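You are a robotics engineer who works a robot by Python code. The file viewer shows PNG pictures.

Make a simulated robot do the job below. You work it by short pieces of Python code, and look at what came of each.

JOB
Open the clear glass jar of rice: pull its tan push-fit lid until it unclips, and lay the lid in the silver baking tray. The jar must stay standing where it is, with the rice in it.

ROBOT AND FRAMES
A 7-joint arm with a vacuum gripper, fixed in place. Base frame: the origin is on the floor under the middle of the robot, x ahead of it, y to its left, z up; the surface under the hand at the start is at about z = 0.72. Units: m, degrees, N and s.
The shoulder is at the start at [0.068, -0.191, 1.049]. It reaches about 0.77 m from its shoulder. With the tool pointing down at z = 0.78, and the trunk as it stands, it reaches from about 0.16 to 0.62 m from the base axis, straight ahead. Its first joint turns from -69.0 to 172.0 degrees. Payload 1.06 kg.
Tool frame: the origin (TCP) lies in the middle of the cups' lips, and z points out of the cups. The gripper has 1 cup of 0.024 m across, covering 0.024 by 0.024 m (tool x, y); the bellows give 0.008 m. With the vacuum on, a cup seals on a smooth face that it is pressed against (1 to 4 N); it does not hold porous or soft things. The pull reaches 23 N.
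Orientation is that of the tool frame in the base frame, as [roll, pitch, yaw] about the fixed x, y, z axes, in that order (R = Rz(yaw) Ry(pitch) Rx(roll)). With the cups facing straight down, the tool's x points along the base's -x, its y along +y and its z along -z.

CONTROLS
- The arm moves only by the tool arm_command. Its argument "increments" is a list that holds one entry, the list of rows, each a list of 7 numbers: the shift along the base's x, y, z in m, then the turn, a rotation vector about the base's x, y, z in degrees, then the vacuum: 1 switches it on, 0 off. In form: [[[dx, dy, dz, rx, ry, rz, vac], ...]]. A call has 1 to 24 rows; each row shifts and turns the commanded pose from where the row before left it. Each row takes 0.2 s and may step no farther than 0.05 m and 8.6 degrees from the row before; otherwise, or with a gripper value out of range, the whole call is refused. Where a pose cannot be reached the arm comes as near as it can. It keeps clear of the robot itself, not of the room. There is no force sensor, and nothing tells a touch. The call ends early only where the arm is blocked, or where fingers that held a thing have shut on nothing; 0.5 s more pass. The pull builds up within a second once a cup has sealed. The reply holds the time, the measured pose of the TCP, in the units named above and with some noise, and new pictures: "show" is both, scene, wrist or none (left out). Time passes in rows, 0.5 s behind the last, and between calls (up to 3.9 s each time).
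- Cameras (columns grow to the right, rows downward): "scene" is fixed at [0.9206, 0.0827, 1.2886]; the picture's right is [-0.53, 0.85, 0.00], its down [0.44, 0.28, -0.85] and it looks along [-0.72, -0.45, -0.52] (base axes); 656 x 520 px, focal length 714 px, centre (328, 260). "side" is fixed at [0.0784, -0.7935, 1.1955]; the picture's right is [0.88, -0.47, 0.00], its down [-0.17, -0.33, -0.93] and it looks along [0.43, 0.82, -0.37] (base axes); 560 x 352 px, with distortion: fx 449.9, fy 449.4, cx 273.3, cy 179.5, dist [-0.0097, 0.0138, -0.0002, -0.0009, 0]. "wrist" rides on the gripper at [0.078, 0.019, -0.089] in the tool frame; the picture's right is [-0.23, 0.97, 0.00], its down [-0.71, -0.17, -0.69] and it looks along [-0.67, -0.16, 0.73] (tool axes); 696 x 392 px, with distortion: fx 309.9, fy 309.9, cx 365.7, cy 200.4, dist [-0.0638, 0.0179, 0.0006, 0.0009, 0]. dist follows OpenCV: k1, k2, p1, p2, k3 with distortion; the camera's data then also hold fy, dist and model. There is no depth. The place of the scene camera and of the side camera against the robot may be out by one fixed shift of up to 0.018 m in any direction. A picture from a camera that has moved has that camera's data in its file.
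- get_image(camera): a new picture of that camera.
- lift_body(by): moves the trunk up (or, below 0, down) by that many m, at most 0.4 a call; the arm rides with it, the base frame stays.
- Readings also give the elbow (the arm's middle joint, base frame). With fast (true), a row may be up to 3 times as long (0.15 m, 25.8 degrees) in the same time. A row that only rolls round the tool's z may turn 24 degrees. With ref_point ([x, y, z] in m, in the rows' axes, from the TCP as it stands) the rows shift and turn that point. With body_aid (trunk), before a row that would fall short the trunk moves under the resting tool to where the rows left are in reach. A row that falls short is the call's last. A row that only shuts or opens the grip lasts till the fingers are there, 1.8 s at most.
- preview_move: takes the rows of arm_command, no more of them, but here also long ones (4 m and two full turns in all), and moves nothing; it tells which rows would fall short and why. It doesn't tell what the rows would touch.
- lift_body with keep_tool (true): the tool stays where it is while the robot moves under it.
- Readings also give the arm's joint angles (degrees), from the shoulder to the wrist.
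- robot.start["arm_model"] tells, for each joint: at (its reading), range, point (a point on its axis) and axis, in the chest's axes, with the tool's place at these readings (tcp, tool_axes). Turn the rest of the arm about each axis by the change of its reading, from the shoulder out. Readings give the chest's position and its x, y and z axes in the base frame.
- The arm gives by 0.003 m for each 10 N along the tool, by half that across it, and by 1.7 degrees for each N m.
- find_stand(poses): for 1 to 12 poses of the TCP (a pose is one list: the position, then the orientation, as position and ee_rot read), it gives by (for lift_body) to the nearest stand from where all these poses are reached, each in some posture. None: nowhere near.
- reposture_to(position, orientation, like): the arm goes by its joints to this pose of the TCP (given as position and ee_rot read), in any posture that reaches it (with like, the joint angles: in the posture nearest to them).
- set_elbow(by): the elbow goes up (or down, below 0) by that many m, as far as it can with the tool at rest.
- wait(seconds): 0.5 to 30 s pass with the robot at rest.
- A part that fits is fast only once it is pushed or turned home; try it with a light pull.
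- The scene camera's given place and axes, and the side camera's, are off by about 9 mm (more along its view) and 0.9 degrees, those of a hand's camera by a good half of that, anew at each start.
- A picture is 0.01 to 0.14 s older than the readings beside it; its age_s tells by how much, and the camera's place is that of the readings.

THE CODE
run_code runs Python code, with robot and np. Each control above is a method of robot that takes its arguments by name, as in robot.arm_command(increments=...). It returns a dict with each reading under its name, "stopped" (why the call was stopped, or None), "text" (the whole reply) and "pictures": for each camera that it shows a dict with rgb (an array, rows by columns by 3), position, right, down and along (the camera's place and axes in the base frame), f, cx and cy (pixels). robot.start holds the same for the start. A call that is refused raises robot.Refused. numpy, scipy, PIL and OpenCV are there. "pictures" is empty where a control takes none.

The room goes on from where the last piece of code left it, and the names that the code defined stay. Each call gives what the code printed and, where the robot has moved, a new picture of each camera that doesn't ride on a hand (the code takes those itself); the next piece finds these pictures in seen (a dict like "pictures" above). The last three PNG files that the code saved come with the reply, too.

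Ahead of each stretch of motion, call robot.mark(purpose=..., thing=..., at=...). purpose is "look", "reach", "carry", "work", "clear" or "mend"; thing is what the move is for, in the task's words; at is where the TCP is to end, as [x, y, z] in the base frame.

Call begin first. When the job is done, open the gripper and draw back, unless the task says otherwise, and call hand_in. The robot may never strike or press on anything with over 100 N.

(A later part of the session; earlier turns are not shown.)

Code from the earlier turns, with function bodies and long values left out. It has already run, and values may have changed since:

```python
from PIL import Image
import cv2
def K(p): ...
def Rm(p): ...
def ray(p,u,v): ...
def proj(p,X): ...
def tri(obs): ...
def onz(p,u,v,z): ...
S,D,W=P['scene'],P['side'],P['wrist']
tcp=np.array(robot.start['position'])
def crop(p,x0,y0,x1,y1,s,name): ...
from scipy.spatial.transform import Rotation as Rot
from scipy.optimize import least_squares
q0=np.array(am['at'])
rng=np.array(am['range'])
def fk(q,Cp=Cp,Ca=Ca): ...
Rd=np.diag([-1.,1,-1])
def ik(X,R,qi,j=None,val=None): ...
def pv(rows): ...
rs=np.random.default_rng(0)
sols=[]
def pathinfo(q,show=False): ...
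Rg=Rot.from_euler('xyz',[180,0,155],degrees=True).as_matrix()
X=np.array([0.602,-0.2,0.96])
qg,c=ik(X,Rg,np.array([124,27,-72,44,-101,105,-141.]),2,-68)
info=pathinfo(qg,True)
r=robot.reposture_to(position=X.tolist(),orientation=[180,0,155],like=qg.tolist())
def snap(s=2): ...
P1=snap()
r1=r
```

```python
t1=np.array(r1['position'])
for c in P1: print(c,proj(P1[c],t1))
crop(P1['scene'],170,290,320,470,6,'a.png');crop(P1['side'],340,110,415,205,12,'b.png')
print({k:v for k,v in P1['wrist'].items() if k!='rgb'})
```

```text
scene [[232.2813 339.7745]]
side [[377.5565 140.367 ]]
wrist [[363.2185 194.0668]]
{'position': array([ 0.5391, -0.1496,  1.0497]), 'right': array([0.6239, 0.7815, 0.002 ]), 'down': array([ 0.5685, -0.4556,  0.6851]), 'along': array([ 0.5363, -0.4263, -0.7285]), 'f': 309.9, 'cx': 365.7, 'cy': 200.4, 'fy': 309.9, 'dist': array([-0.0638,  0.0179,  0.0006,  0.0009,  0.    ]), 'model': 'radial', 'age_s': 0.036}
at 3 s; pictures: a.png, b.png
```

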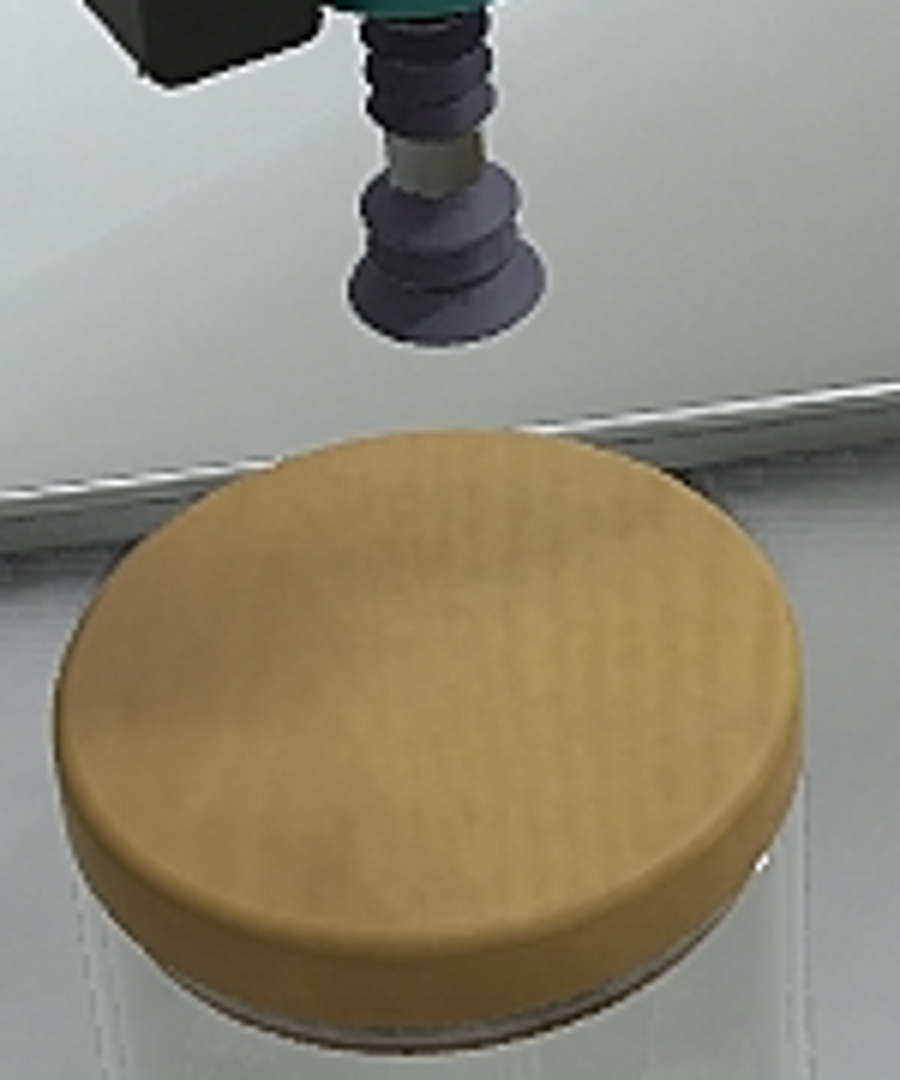

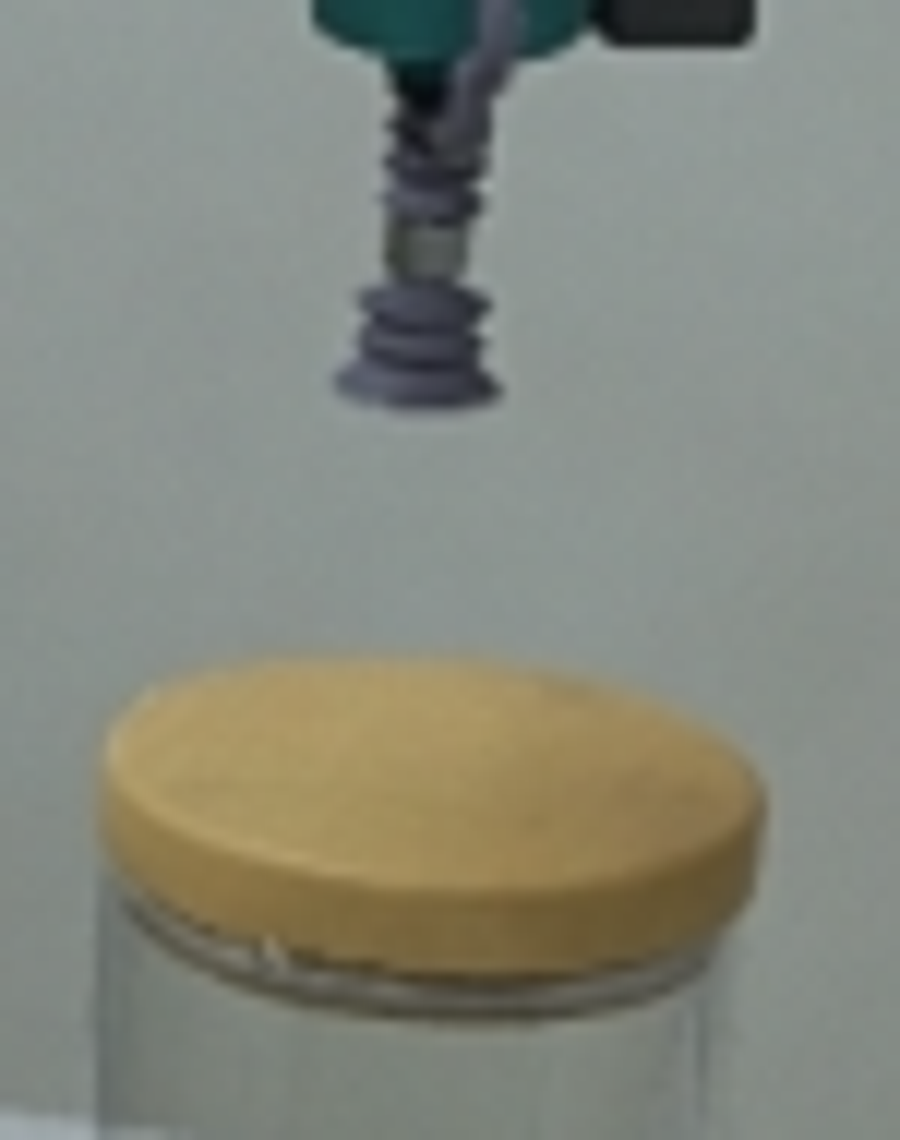

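```python
def lidcont(p,box):
    x0,y0,x1,y1=box;s=4
    im=cv2.resize(p['rgb'][y0:y1,x0:x1],None,fx=s,fy=s,interpolation=cv2.INTER_CUBIC).astype(float)
    d=im[...,0]-im[...,2]
    thr=np.percentile(d[d>40],30)*0.5
    m=(d>thr).astype(np.uint8)
    c=max(cv2.findContours(m,cv2.RETR_EXTERNAL,cv2.CHAIN_APPROX_NONE)[0],key=cv2.contourArea)[:,0]
    c=(c+.5)/s-.5+[x0,y0]
    return c[np.linspace(0,len(c)-1,60).astype(int)]
W1=P1['wrist']
cS=lidcont(S,(165,350,320,475));cD=lidcont(D,(340,158,412,200));cW=lidcont(W,(440,252,522,312));cW1=lidcont(W1,(260,10,475,210))
cW1=cW1[~((cW1[:,0]>320)&(cW1[:,0]<398)&(cW1[:,1]>160))]
def adj(p,x):
    q=dict(p);R=Rm(p);q['position']=p['position']+R.T@x[:3]
    R2=Rot.from_rotvec(x[3:6]).as_matrix()@R;q['right'],q['down'],q['along']=R2;return q
th=np.linspace(0,2*np.pi,120,endpoint=False)
from scipy.spatial import ConvexHull
def sil(p,c,L):
    x,y,z,rad,h=L;b=0.0015
    pts=np.vstack([np.c_[x+rr*np.cos(th),y+rr*np.sin(th),np.full(len(th),zz)] for rr,zz in [(rad-b,z),(rad,z-b),(rad,z-h+b),(rad-b,z-h)]])
    H=ConvexHull(proj(p,pts)).equations
    return (c@H[:,:2].T+H[:,2]).max(1)
def res(x):
    s,d,w,w1=adj(S,x[:6]),adj(D,x[6:12]),adj(W,x[12:18]),adj(W1,x[12:18]);L=x[18:23]
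    T=x[23:].reshape(-1,3)
    e=[x[:3]/.01,x[3:6]/.012,x[6:9]/.01,x[9:12]/.012,x[12:15]/.004,x[15:18]/.007]
    for p,Xx,uv in [(s,tcp,(371.7,63.2)),(d,tcp,(187.3,122)),(s,t1,(244,336.7)),(d,t1,(374.3,141.6)),(w1,t1,(358.3,199.5))]: e.append((proj(p,Xx)[0]-uv)/(1.5 if p is w1 else .6))
    for p,c in [(s,cS),(d,cD),(w,cW),(w1,cW1)]: e.append(sil(p,c,L)/2)
    for p,i,uv in [(s,0,(370.5,347.5)),(d,0,(241,303)),(w,0,(419,64.5)),(s,1,(72,384.5)),(w,1,(300.5,219)),(w1,1,(158,168)),(s,2,(89,268)),(w,2,(165,162.5)),(d,3,(298,196)),(w,3,(627.5,186.5))]: e.append((proj(p,T[i])[0]-uv)/1.5)
    e.append([(T[0,2]-T[1,2])/.001,(T[2,2]-T[1,2])/.001])
    return np.concatenate(e)
x0=np.r_[np.zeros(18),.603,-.2,.897,.049,.016,.312,-.238,.74,.551,-.495,.74,.368,-.666,.74,.643,.133,.72]
sol=least_squares(res,x0,x_scale=0.01);x=sol.x
sd=np.sqrt(np.diag(np.linalg.inv(sol.jac.T@sol.jac)))
print(sol.cost,x[:18].reshape(3,6),'lid',x[18:23],sd[18:23],x[23:].reshape(-1,3),sd[23:],sep='\n')
Sc,Dc=adj(S,x[:6]),adj(D,x[6:12]);xw=x[12:18].copy();L=x[18:23].copy();T=x[23:].reshape(-1,3).copy()
print(onz(Sc,331,244,T[0,2]),(T[0]+T[2])/2)
```

```text
7.463072912075681
[[-0.011  -0.0026 -0.0109  0.0076 -0.0074 -0.005 ]
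 [ 0.0081  0.001  -0.0014 -0.0039  0.0031  0.0019]
 [ 0.0023 -0.0024  0.004   0.0036  0.0052 -0.0033]]
lid
[ 0.6086 -0.2024  0.9007  0.0489  0.016 ]
[0.0005 0.0006 0.0009 0.0004 0.0008]
[[ 0.3171 -0.2392  0.737 ]
 [ 0.5562 -0.5011  0.737 ]
 [ 0.3711 -0.6725  0.737 ]
 [ 0.6362  0.1189  0.72  ]]
[0.0016 0.0019 0.0022 0.0015 0.0028 0.0023 0.0022 0.0035 0.0025 0.0099 0.0095 0.0087]
[ 0.1287 -0.4102  0.737 ] [ 0.3441 -0.4558  0.737 ]
at 3 s; pictures: none, as the robot has not moved
```

```python
cmd=np.array([0.6018,-0.2003,0.9602])
def rows_to(pts,vac,yaws=None):
    c=cmd.copy();rows=[]
    for i,p in enumerate(pts):
        p=np.array(p,float);v=vac[i] if hasattr(vac,'__len__') else vac
        rows.append([float(t) for t in p-c]+[0.,0.,float(yaws[i]) if yaws is not None else 0.,int(v)]);c=p
    return rows
def go(pts,vac,yaws=None,**k):
    global cmd
    r=robot.arm_command(increments=[rows_to(pts,vac,yaws)],**k);cmd=np.array(pts[-1],float);print(r['text'],r['stopped']);return r
gx,gy=0.6086,-0.2024
pts=[[.6045,-.2011,.949],[.6075,-.2021,.931],[gx,gy,.916],[gx,gy,.907],[gx,gy,.902],[gx,gy,.899],[gx,gy,.8967],[gx,gy,.8967],[gx,gy,.8967]]
vac=[0,0,0,0,1,1,1,1,1]
t=pv(rows_to(pts,vac));print(t)
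assert 'every row' in t
robot.mark(purpose='reach',thing='tan lid of the rice jar',at=pts[-1])
r=go(pts,vac)
P2=snap();crop(P2['scene'],170,320,320,500,6,'a.png');crop(P2['side'],335,135,420,280,8,'b.png')
```

```text
every row is in reach
t: 4.5
position: [0.6076, -0.2013, 0.901]
ee_rot: [179.7, 0.3, 154.9]
joint angles: [115.8, 26.7, -67.8, 43.6, -107.4, 100.7, -140.4]
elbow: [0.3506, -0.3016, 1.0392]
joints allow a turn about the tool's z of: [310.0, -30.0]
trunk travel left (down, up): [-0.344, 0.149]
chest position: [0.0497, 0.0015, 1.0588]
chest axes: [[0.8651, -0.0001, -0.5015], [0.0, 1.0, -0.0002], [0.5015, 0.0001, 0.8651]] None
at 5 s; pictures: scene, side, wrist.png, a.png, b.png
```

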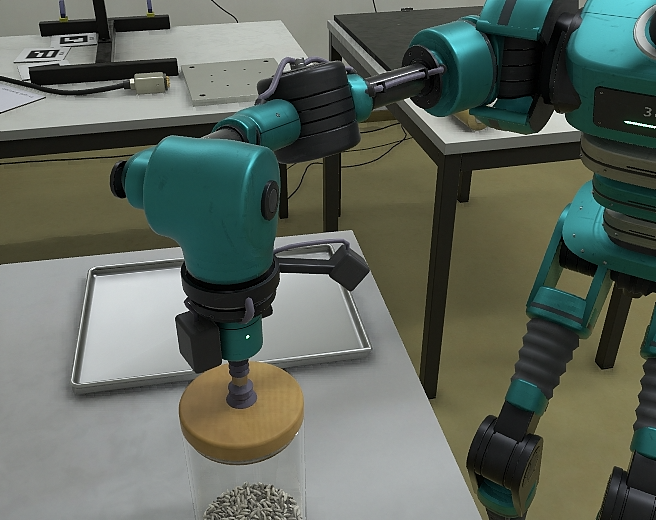

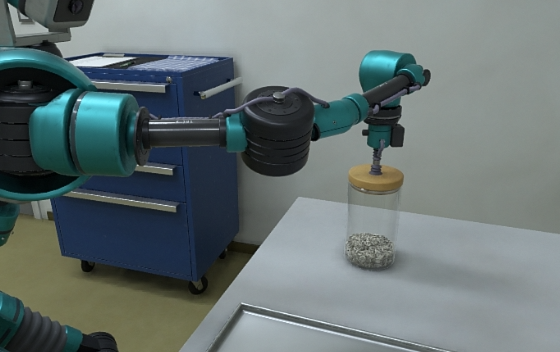

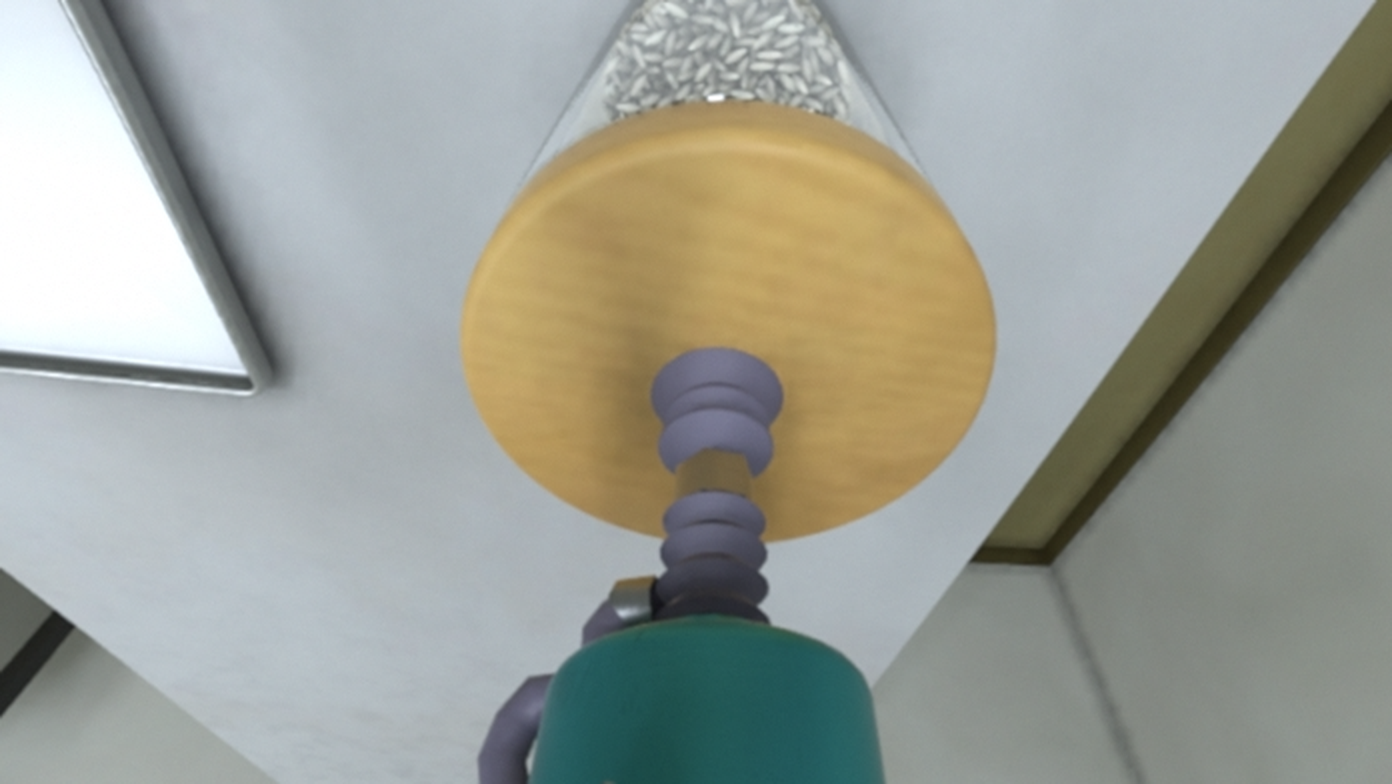

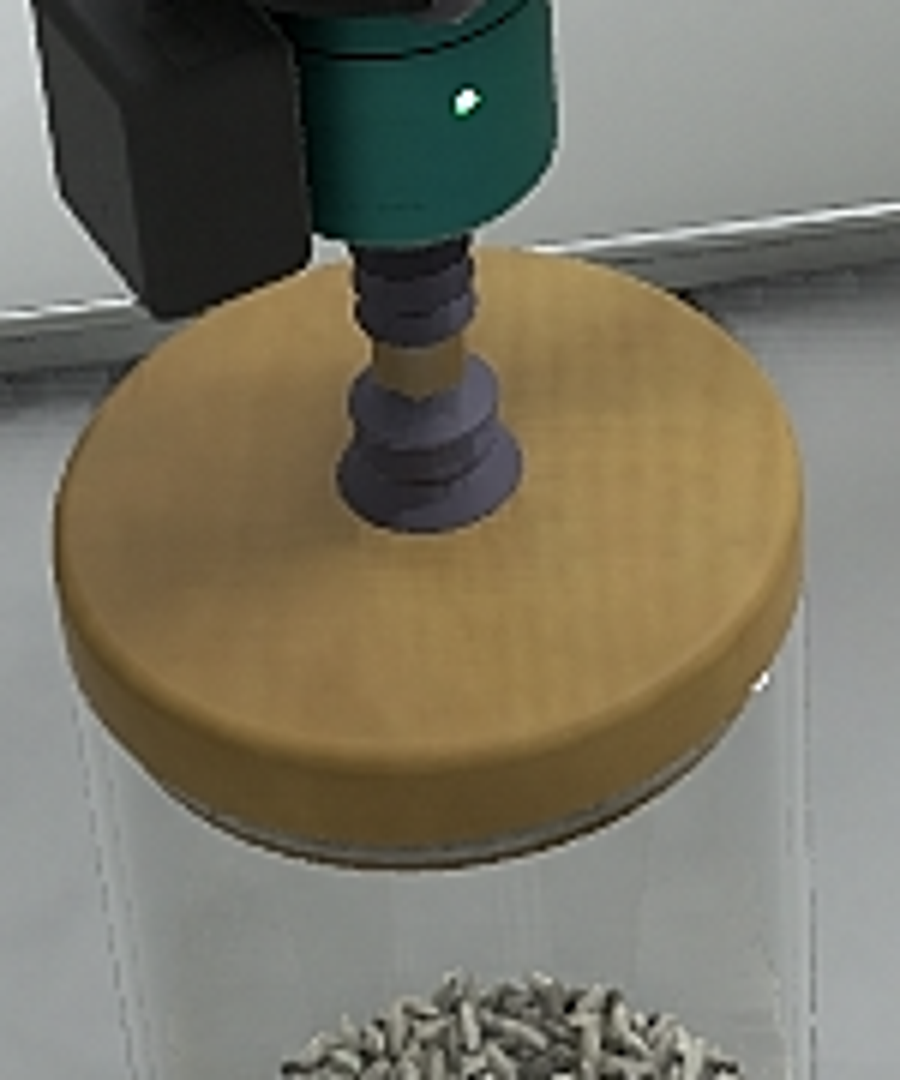

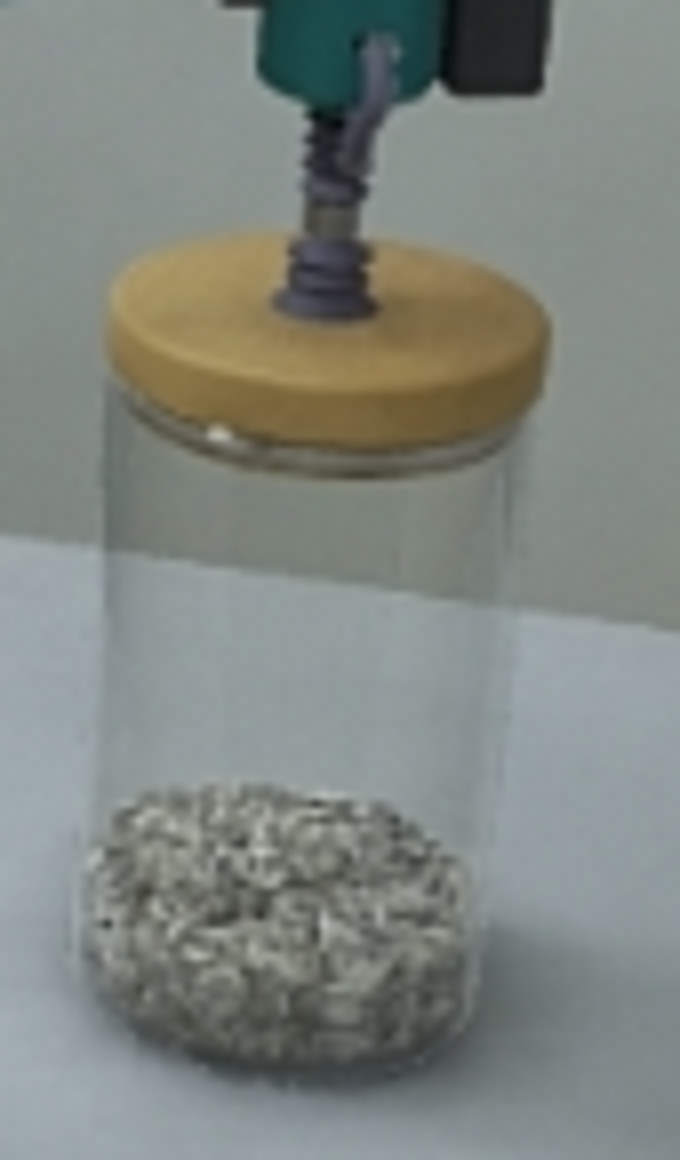

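```python
pts=[[gx,gy,z] for z in [.898,.900,.902,.904,.906,.908,.9105,.913]]
robot.mark(purpose='work',thing='tan push-fit lid: pull until it unclips',at=pts[-1])
r=go(pts,1)
P3=snap();crop(P3['scene'],170,320,320,500,6,'a.png');crop(P3['side'],335,135,420,280,8,'b.png')
```

```text
t: 6.4
position: [0.6098, -0.202, 0.9126]
ee_rot: [179.9, 0.1, 154.9]
joint angles: [117.4, 26.1, -67.8, 42.6, -107.3, 102.0, -140.9]
elbow: [0.3501, -0.2975, 1.045]
joints allow a turn about the tool's z of: [310.0, -30.0]
trunk travel left (down, up): [-0.344, 0.149]
chest position: [0.0509, -0.0007, 1.0579]
chest axes: [[0.8648, 0.0, -0.5021], [0.0, 1.0, 0.0], [0.5021, 0.0, 0.8648]] None
at 6 s; pictures: scene, side, wrist.png, a.png, b.png
```

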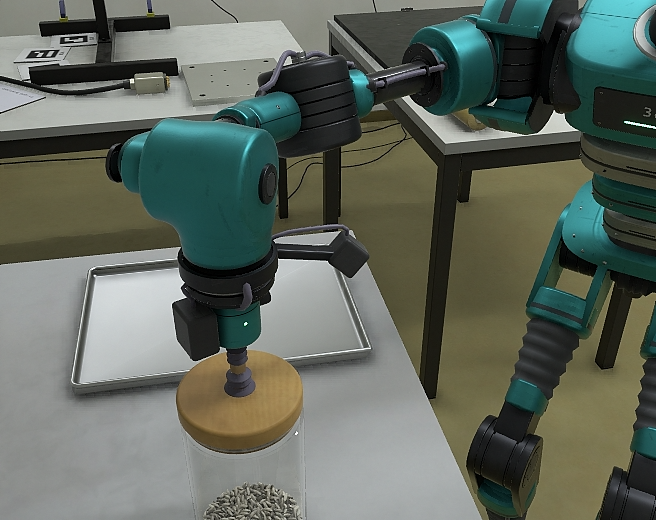

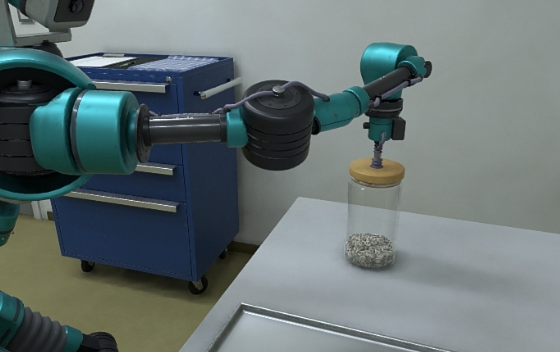

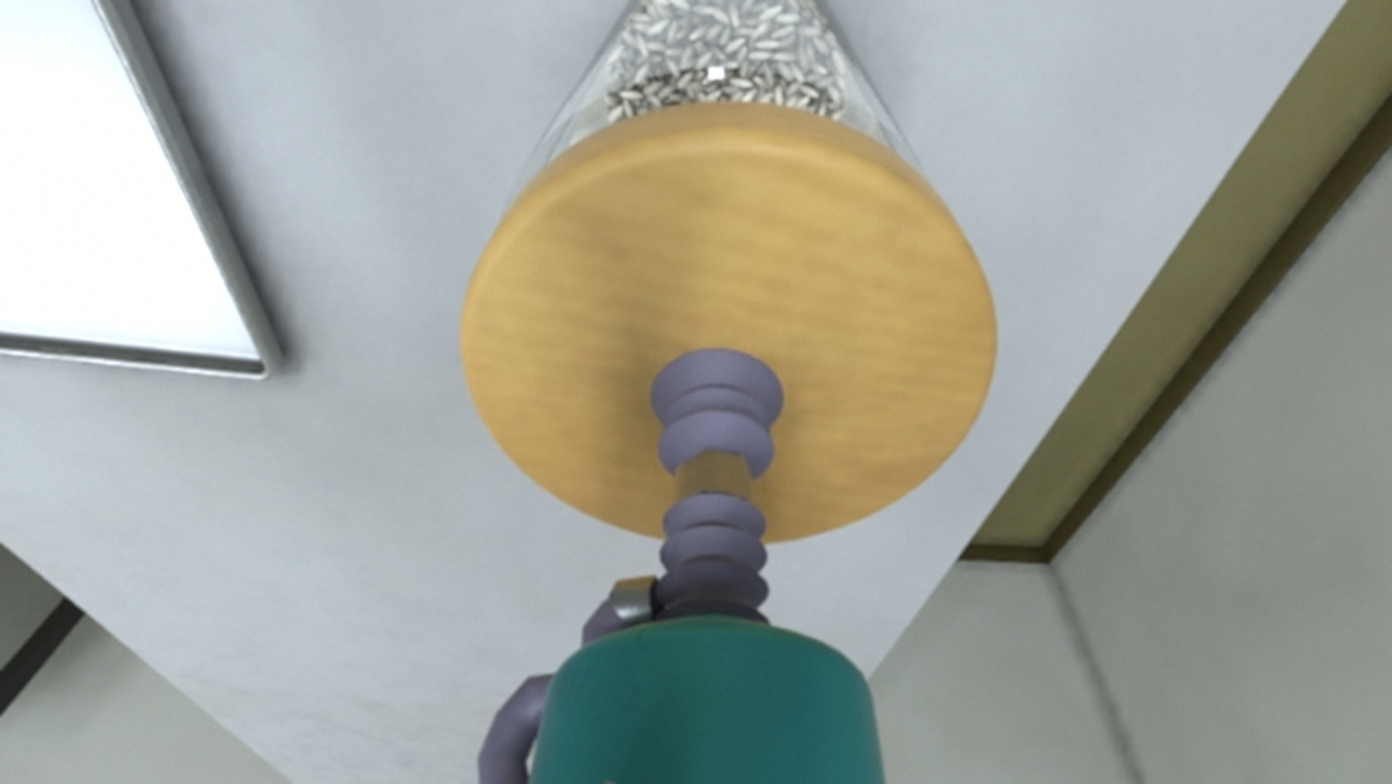

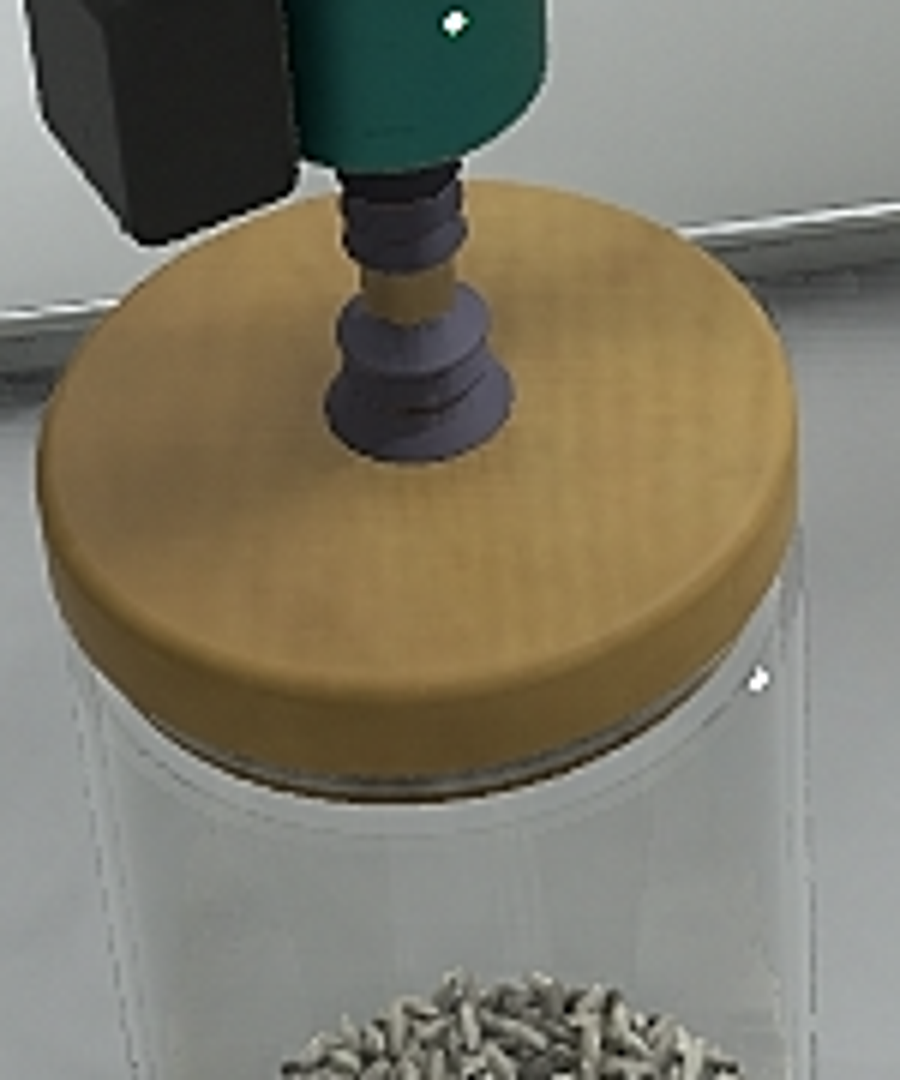

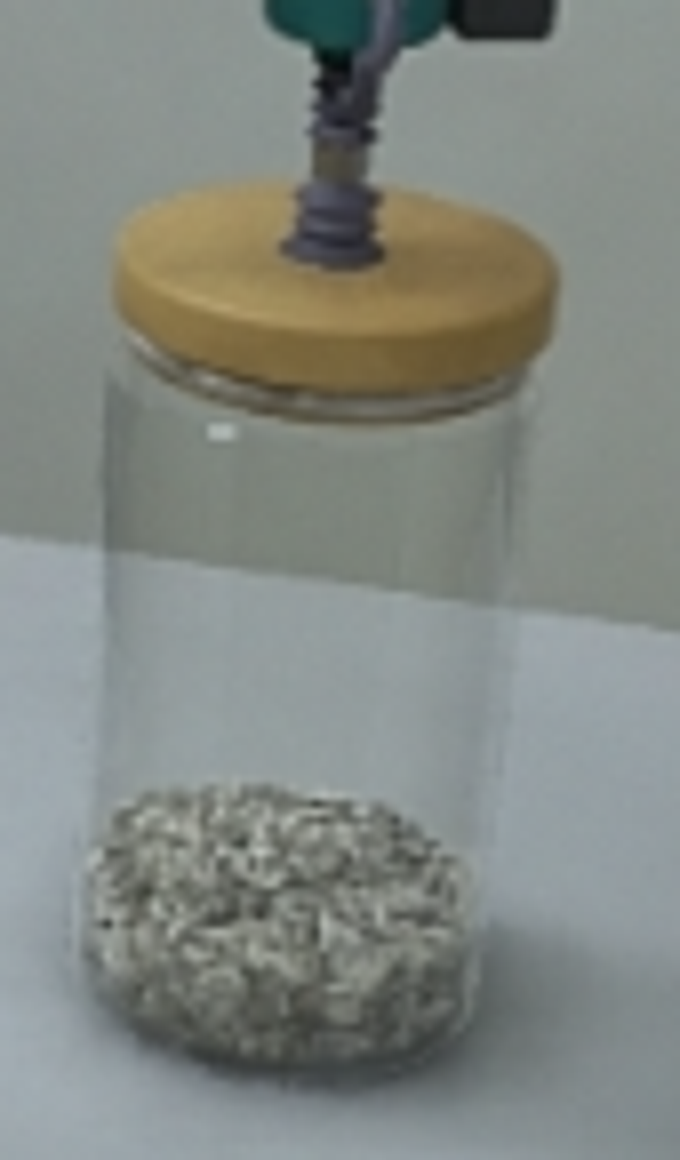

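```python
def low(p,rad,z):
    return proj(p,np.c_[L[0]+rad*np.cos(th),L[1]+rad*np.sin(th),np.full(len(th),z)])[:,1].max()
s=least_squares(lambda x:[low(Sc,x[0],L[2]-x[1])-(320+868/6-.5),low(Dc,x[0],L[2]-x[1])-(135+479/8-.5)],[.043,.028]);print('plug',s.x)
from scipy.interpolate import BSpline
def carry(end,yaw,n=20):
    C=np.array([cmd,cmd+[0,0,.02],cmd+[0,0,.045],[.56,-.255,.965],[.46,-.355,.94],[end[0],end[1],.86],[end[0],end[1],.80],end])
    k=3;kn=np.r_[[0]*k,np.linspace(0,1,len(C)-k+1),[1]*k]
    Q=BSpline(kn,C,k)(np.linspace(0,1,500));d=np.r_[0,np.cumsum(np.linalg.norm(np.diff(Q,axis=0),axis=1))]
    w=np.sin(np.pi*(np.arange(n)+1)/(n+1));u=np.cumsum(w)/w.sum()*d[-1]
    pts=np.c_[[np.interp(u,d,Q[:,i]) for i in range(3)]].T
    h=np.linalg.norm(np.diff(np.vstack([cmd,pts])[:,:2],axis=0),axis=1)
    return pts,h/h.sum()*yaw
for end in [[.35,-.45,.76],[.38,-.45,.76],[.37,-.42,.76]]:
  for yaw in [-10,-20,-35]:
    pts,yw=carry(np.array(end),yaw)
    print(end,yaw,pv(rows_to(pts,1,yw)+[[0,0,-.018,0,0,0,1],[0,0,.12,0,0,0,0]]))
pts,yw=carry(np.array([.36,-.445,.76]),-20);print(pts)
q=np.array(r['joint angles']);y=155
for p,dy in zip(pts,yw):
    y+=dy;q,c=ik(p,Rot.from_euler('xyz',[180,0,y],degrees=True).as_matrix(),q);print(q.round(0),round(c,3),fk(q)[2][3])
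```

```text
plug [0.0448 0.0238]
[0.35, -0.45, 0.76] -10 every row is in reach
[0.35, -0.45, 0.76] -20 every row is in reach
[0.35, -0.45, 0.76] -35 every row is in reach
[0.38, -0.45, 0.76] -10 every row is in reach
[0.38, -0.45, 0.76] -20 every row is in reach
[0.38, -0.45, 0.76] -35 every row is in reach
[0.37, -0.42, 0.76] -10 every row is in reach
[0.37, -0.42, 0.76] -20 every row is in reach
[0.37, -0.42, 0.76] -35 every row is in reach
[[ 0.6086 -0.2024  0.9184]
 [ 0.6084 -0.2026  0.9292]
 [ 0.6059 -0.2053  0.9445]
 [ 0.595  -0.2171  0.9566]
 [ 0.5783 -0.2349  0.9606]
 [ 0.5586 -0.2555  0.9604]
 [ 0.5366 -0.2781  0.9574]
 [ 0.5129 -0.3018  0.9518]
 [ 0.4882 -0.3262  0.9436]
 [ 0.4633 -0.3502  0.9325]
 [ 0.4388 -0.3733  0.9184]
 [ 0.4157 -0.3946  0.9017]
 [ 0.395  -0.4134  0.8824]
 [ 0.378  -0.4288  0.8606]
 [ 0.367  -0.4387  0.8364]
 [ 0.362  -0.4432  0.8125]
 [ 0.3604 -0.4446  0.7921]
 [ 0.36   -0.445   0.7762]
 [ 0.36   -0.445   0.7654]
 [ 0.36   -0.445   0.76  ]]
[ 118.   26.  -68.   42. -107.  103. -141.] 0.0 [ 0.351  -0.2999  1.0485]
[ 119.   26.  -68.   42. -107.  104. -141.] 0.0 [ 0.3514 -0.2988  1.0543]
[ 121.   26.  -68.   42. -107.  105. -141.] 0.0 [ 0.3505 -0.3005  1.0617]
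[ 121.   29.  -67.   46. -106.  107. -139.] 0.0 [ 0.3438 -0.3161  1.064 ]
[ 120.   34.  -66.   53. -105.  109. -136.] 0.0 [ 0.332  -0.3397  1.0604]
[ 119.   40.  -66.   60. -103.  110. -133.] 0.0 [ 0.3162 -0.3651  1.0548]
[ 117.   46.  -65.   67. -102.  110. -131.] 0.0 [ 0.2966 -0.3902  1.0487]
[ 115.   52.  -64.   73. -100.  110. -129.] 0.0 [ 0.2732 -0.4142  1.043 ]
[ 113.   59.  -63.   79.  -98.  109. -127.] 0.0 [ 0.2461 -0.4362  1.0383]
[ 110.   66.  -63.   84.  -96.  107. -127.] 0.0 [ 0.2162 -0.4552  1.0352]
[ 107.   72.  -63.   88.  -95.  104. -127.] 0.0 [ 0.1847 -0.4705  1.0346]
[ 104.   79.  -64.   91.  -93.  100. -127.] 0.0 [ 0.1538 -0.4816  1.0365]
[ 101.   84.  -66.   94.  -92.   95. -128.] 0.0 [ 0.1262 -0.4884  1.0405]
[  98.   88.  -68.   95.  -91.   90. -130.] 0.0 [ 0.1051 -0.4918  1.0448]
[  96.   91.  -71.   96.  -90.   84. -131.] 0.0 [ 0.0935 -0.4931  1.0468]
[  93.   91.  -74.   95.  -90.   80. -131.] 0.0 [ 0.0909 -0.4933  1.0458]
[  92.   91.  -75.   94.  -91.   76. -131.] 0.0 [ 0.0929 -0.4931  1.0429]
[  90.   90.  -77.   93.  -91.   73. -131.] 0.0 [ 0.096  -0.4927  1.0397]
[  89.   89.  -78.   93.  -91.   72. -131.] 0.0 [ 0.0986 -0.4924  1.0372]
[  89.   89.  -78.   92.  -91.   71. -131.] 0.0 [ 0.0999 -0.4922  1.0358]
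at 6 s; pictures: scene, side
```

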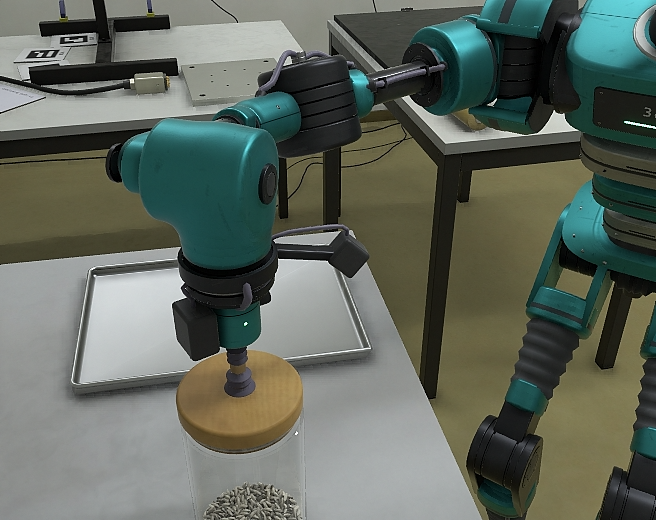

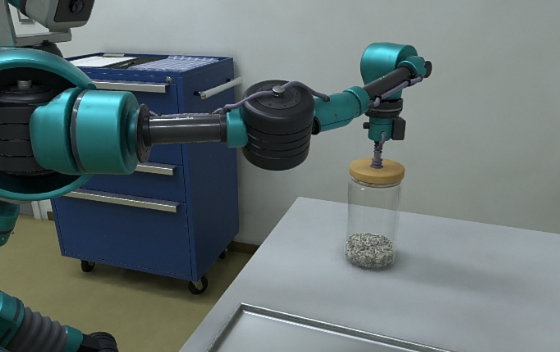

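```python
end=np.array([.355,-.447,.759])
pts,yw=carry(end,-10,18)
assert 'every row' in pv(rows_to(pts,1,yw))
robot.mark(purpose='carry',thing='tan lid to the silver baking tray',at=[.355,-.447,.746])
r=go(pts,1,yw)
P4=snap();crop(P4['scene'],130,240,310,380,6,'a.png')
```

```text
t: 10.4
position: [0.3548, -0.448, 0.7584]
ee_rot: [-180.0, 0.3, 145.0]
joint angles: [94.9, 90.0, -84.8, 93.1, -91.3, 69.8, -141.6]
elbow: [0.0945, -0.4935, 1.0368]
joints allow a turn about the tool's z of: [310.0, -30.0]
trunk travel left (down, up): [-0.344, 0.149]
chest position: [0.0508, 0.0001, 1.0575]
chest axes: [[0.8641, 0.0, -0.5033], [0.0, 1.0, 0.0], [0.5033, 0.0, 0.8641]] None
at 10 s; pictures: scene, side, wrist.png, a.png
```

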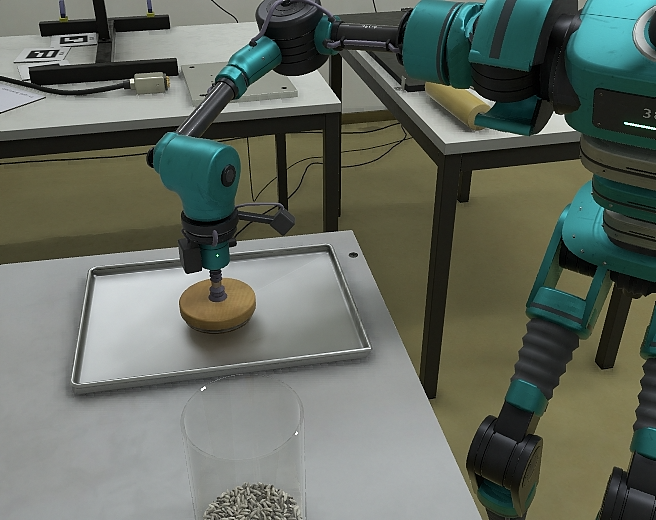

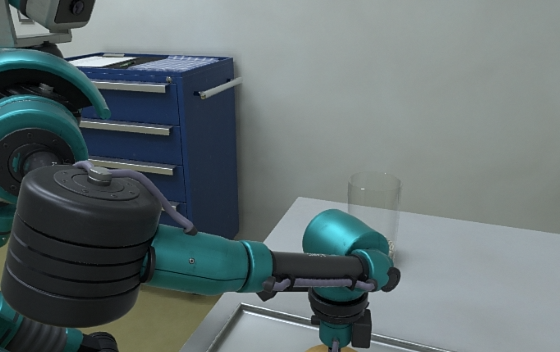

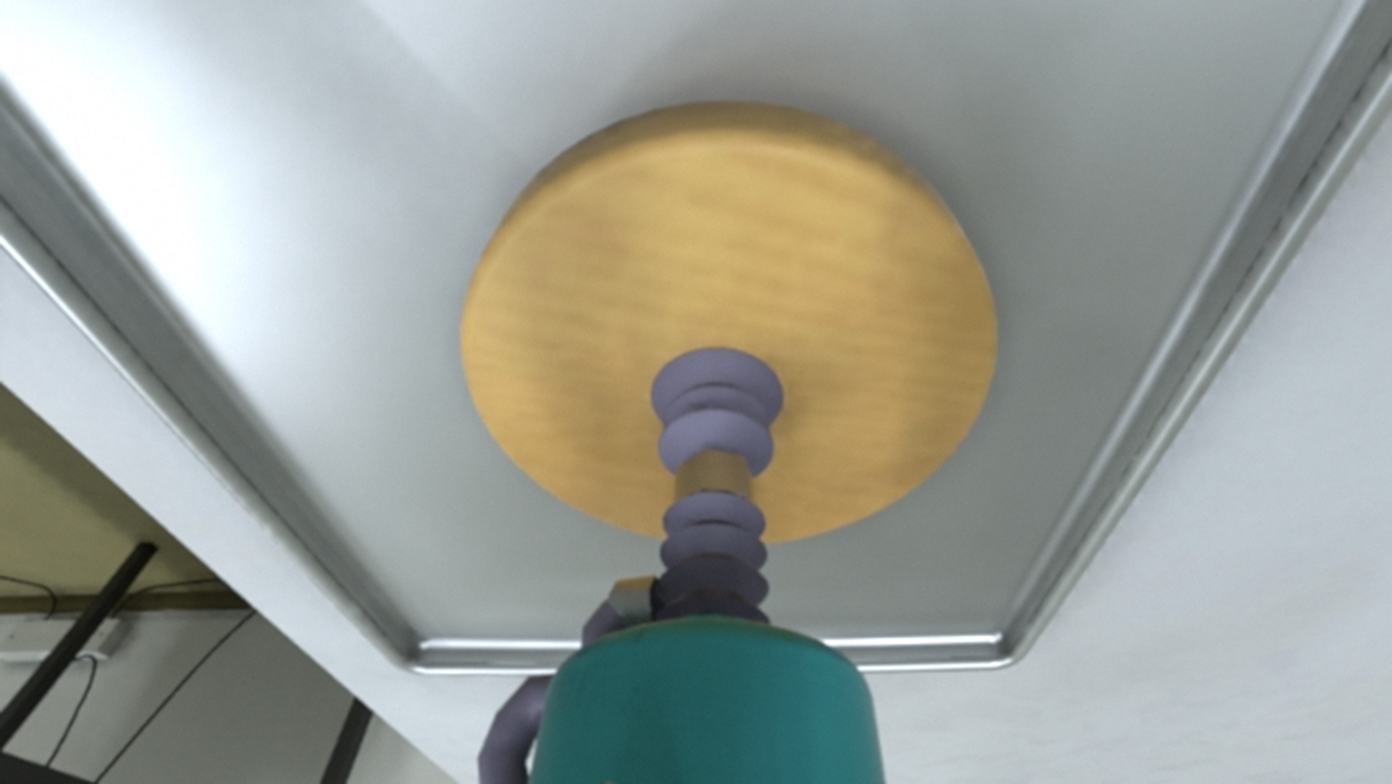

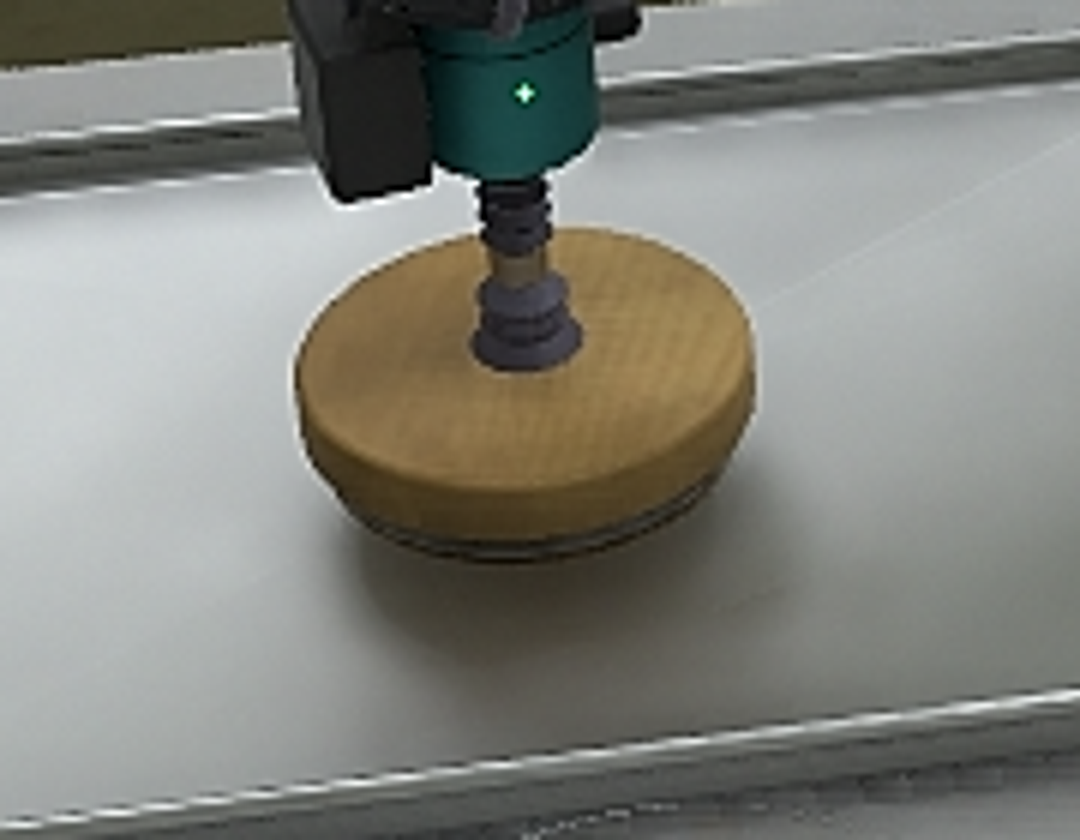

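```python
print('table z',least_squares(lambda x:[low(Dc,.046,x[0])-268.6],[.72]).x)
pts=[[.355,-.447,z] for z in [.7555,.752,.749,.747,.7455]]
robot.mark(purpose='carry',thing='tan lid: set it down in the silver baking tray',at=pts[-1])
r=go(pts,1)
P5=snap();crop(P5['scene'],130,240,310,380,6,'a.png')
```

```text
table z [0.7243]
t: 11.6
position: [0.3558, -0.4463, 0.7488]
ee_rot: [179.9, 0.4, 145.0]
joint angles: [93.8, 89.2, -85.4, 92.2, -91.4, 68.0, -141.6]
elbow: [0.1003, -0.4943, 1.0345]
joints allow a turn about the tool's z of: [310.0, -30.0]
trunk travel left (down, up): [-0.344, 0.149]
chest position: [0.0503, 0.0005, 1.0576]
chest axes: [[0.8644, -0.0002, -0.5029], [0.0, 1.0, -0.0003], [0.5029, 0.0003, 0.8644]] None
at 12 s; pictures: scene, side, wrist.png, a.png
```

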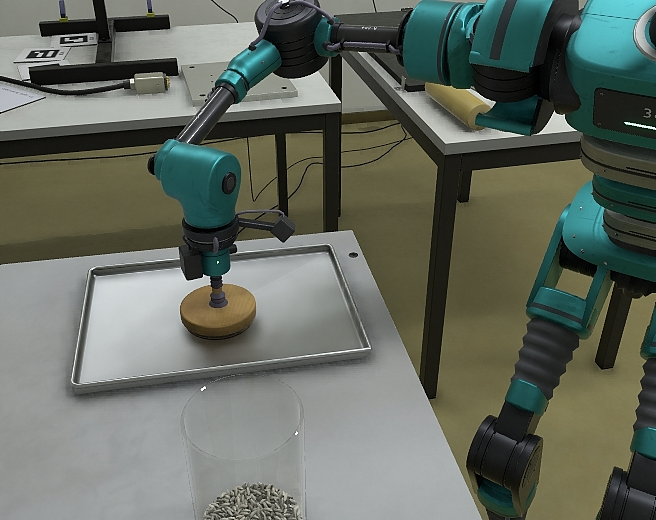

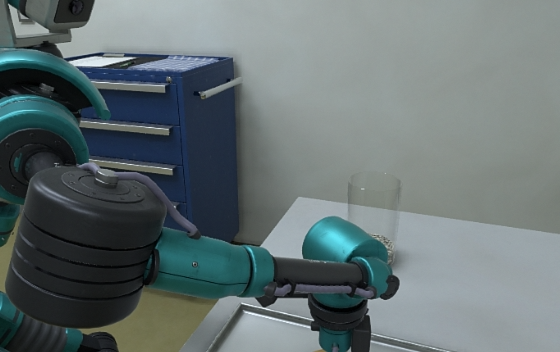

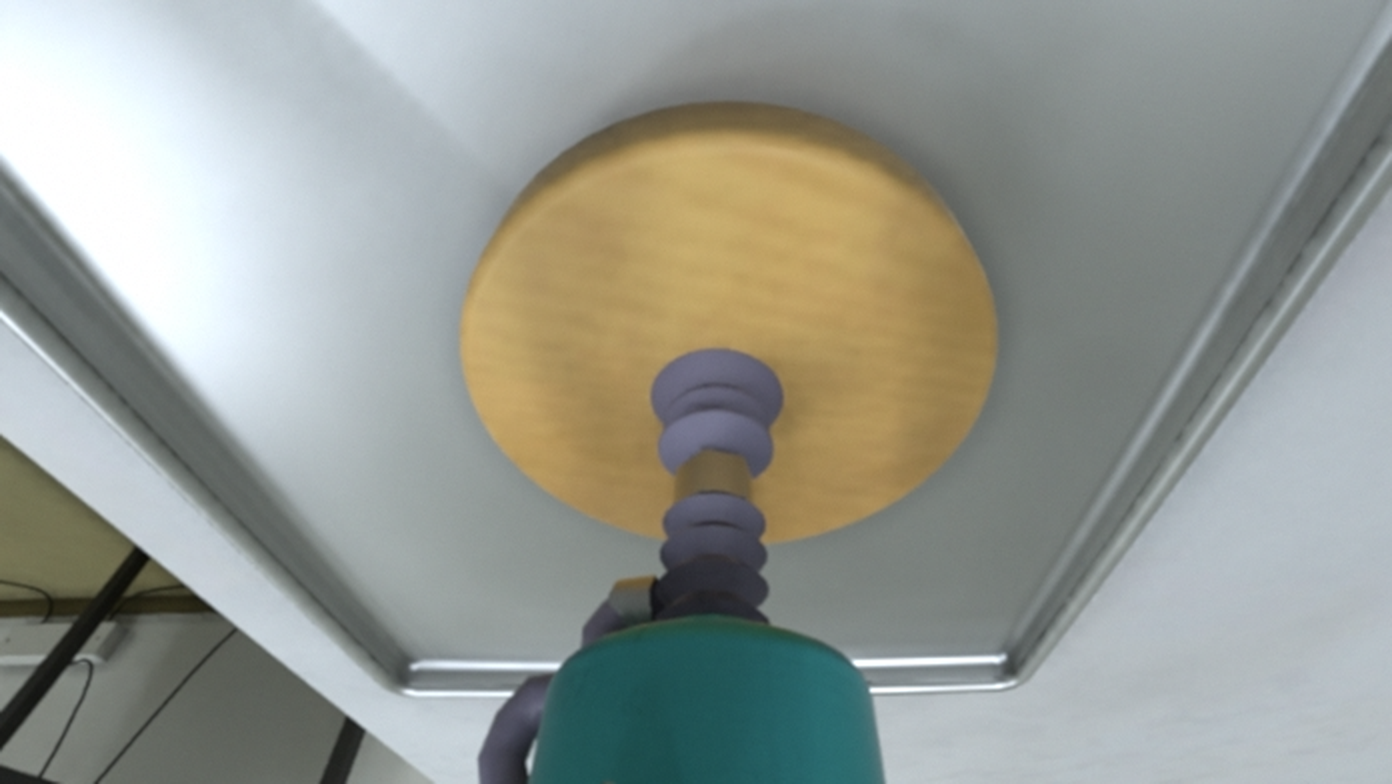

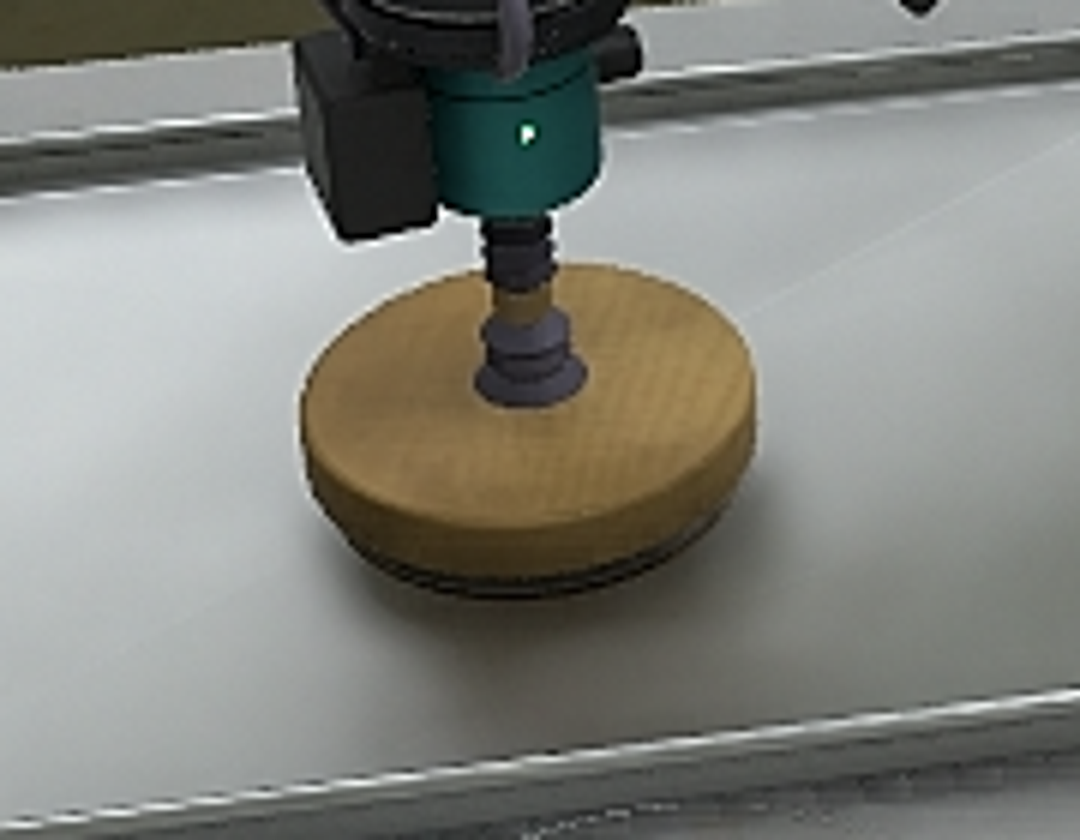

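```python
pts=[[.355,-.447,z] for z in [.7455,.7455,.7455,.747,.751,.761,.781,.811,.844,.870,.885,.89]]
assert 'every row' in pv(rows_to(pts,0))
robot.mark(purpose='clear',thing='tan lid in the silver baking tray',at=pts[-1])
r=go(pts,0)
P6=snap();crop(P6['scene'],60,230,390,520,3,'a.png')
```

```text
t: 14.8
position: [0.355, -0.4483, 0.8893]
ee_rot: [179.7, -0.1, 144.8]
joint angles: [102.7, 93.5, -68.8, 96.2, -88.3, 93.5, -142.0]
elbow: [0.0823, -0.4961, 1.0537]
joints allow a turn about the tool's z of: [310.0, -30.0]
trunk travel left (down, up): [-0.344, 0.149]
chest position: [0.0508, 0.0002, 1.0575]
chest axes: [[0.8641, 0.0, -0.5034], [0.0, 1.0, 0.0], [0.5034, 0.0, 0.8641]] None
at 15 s; pictures: scene, side, wrist.png, a.png
```

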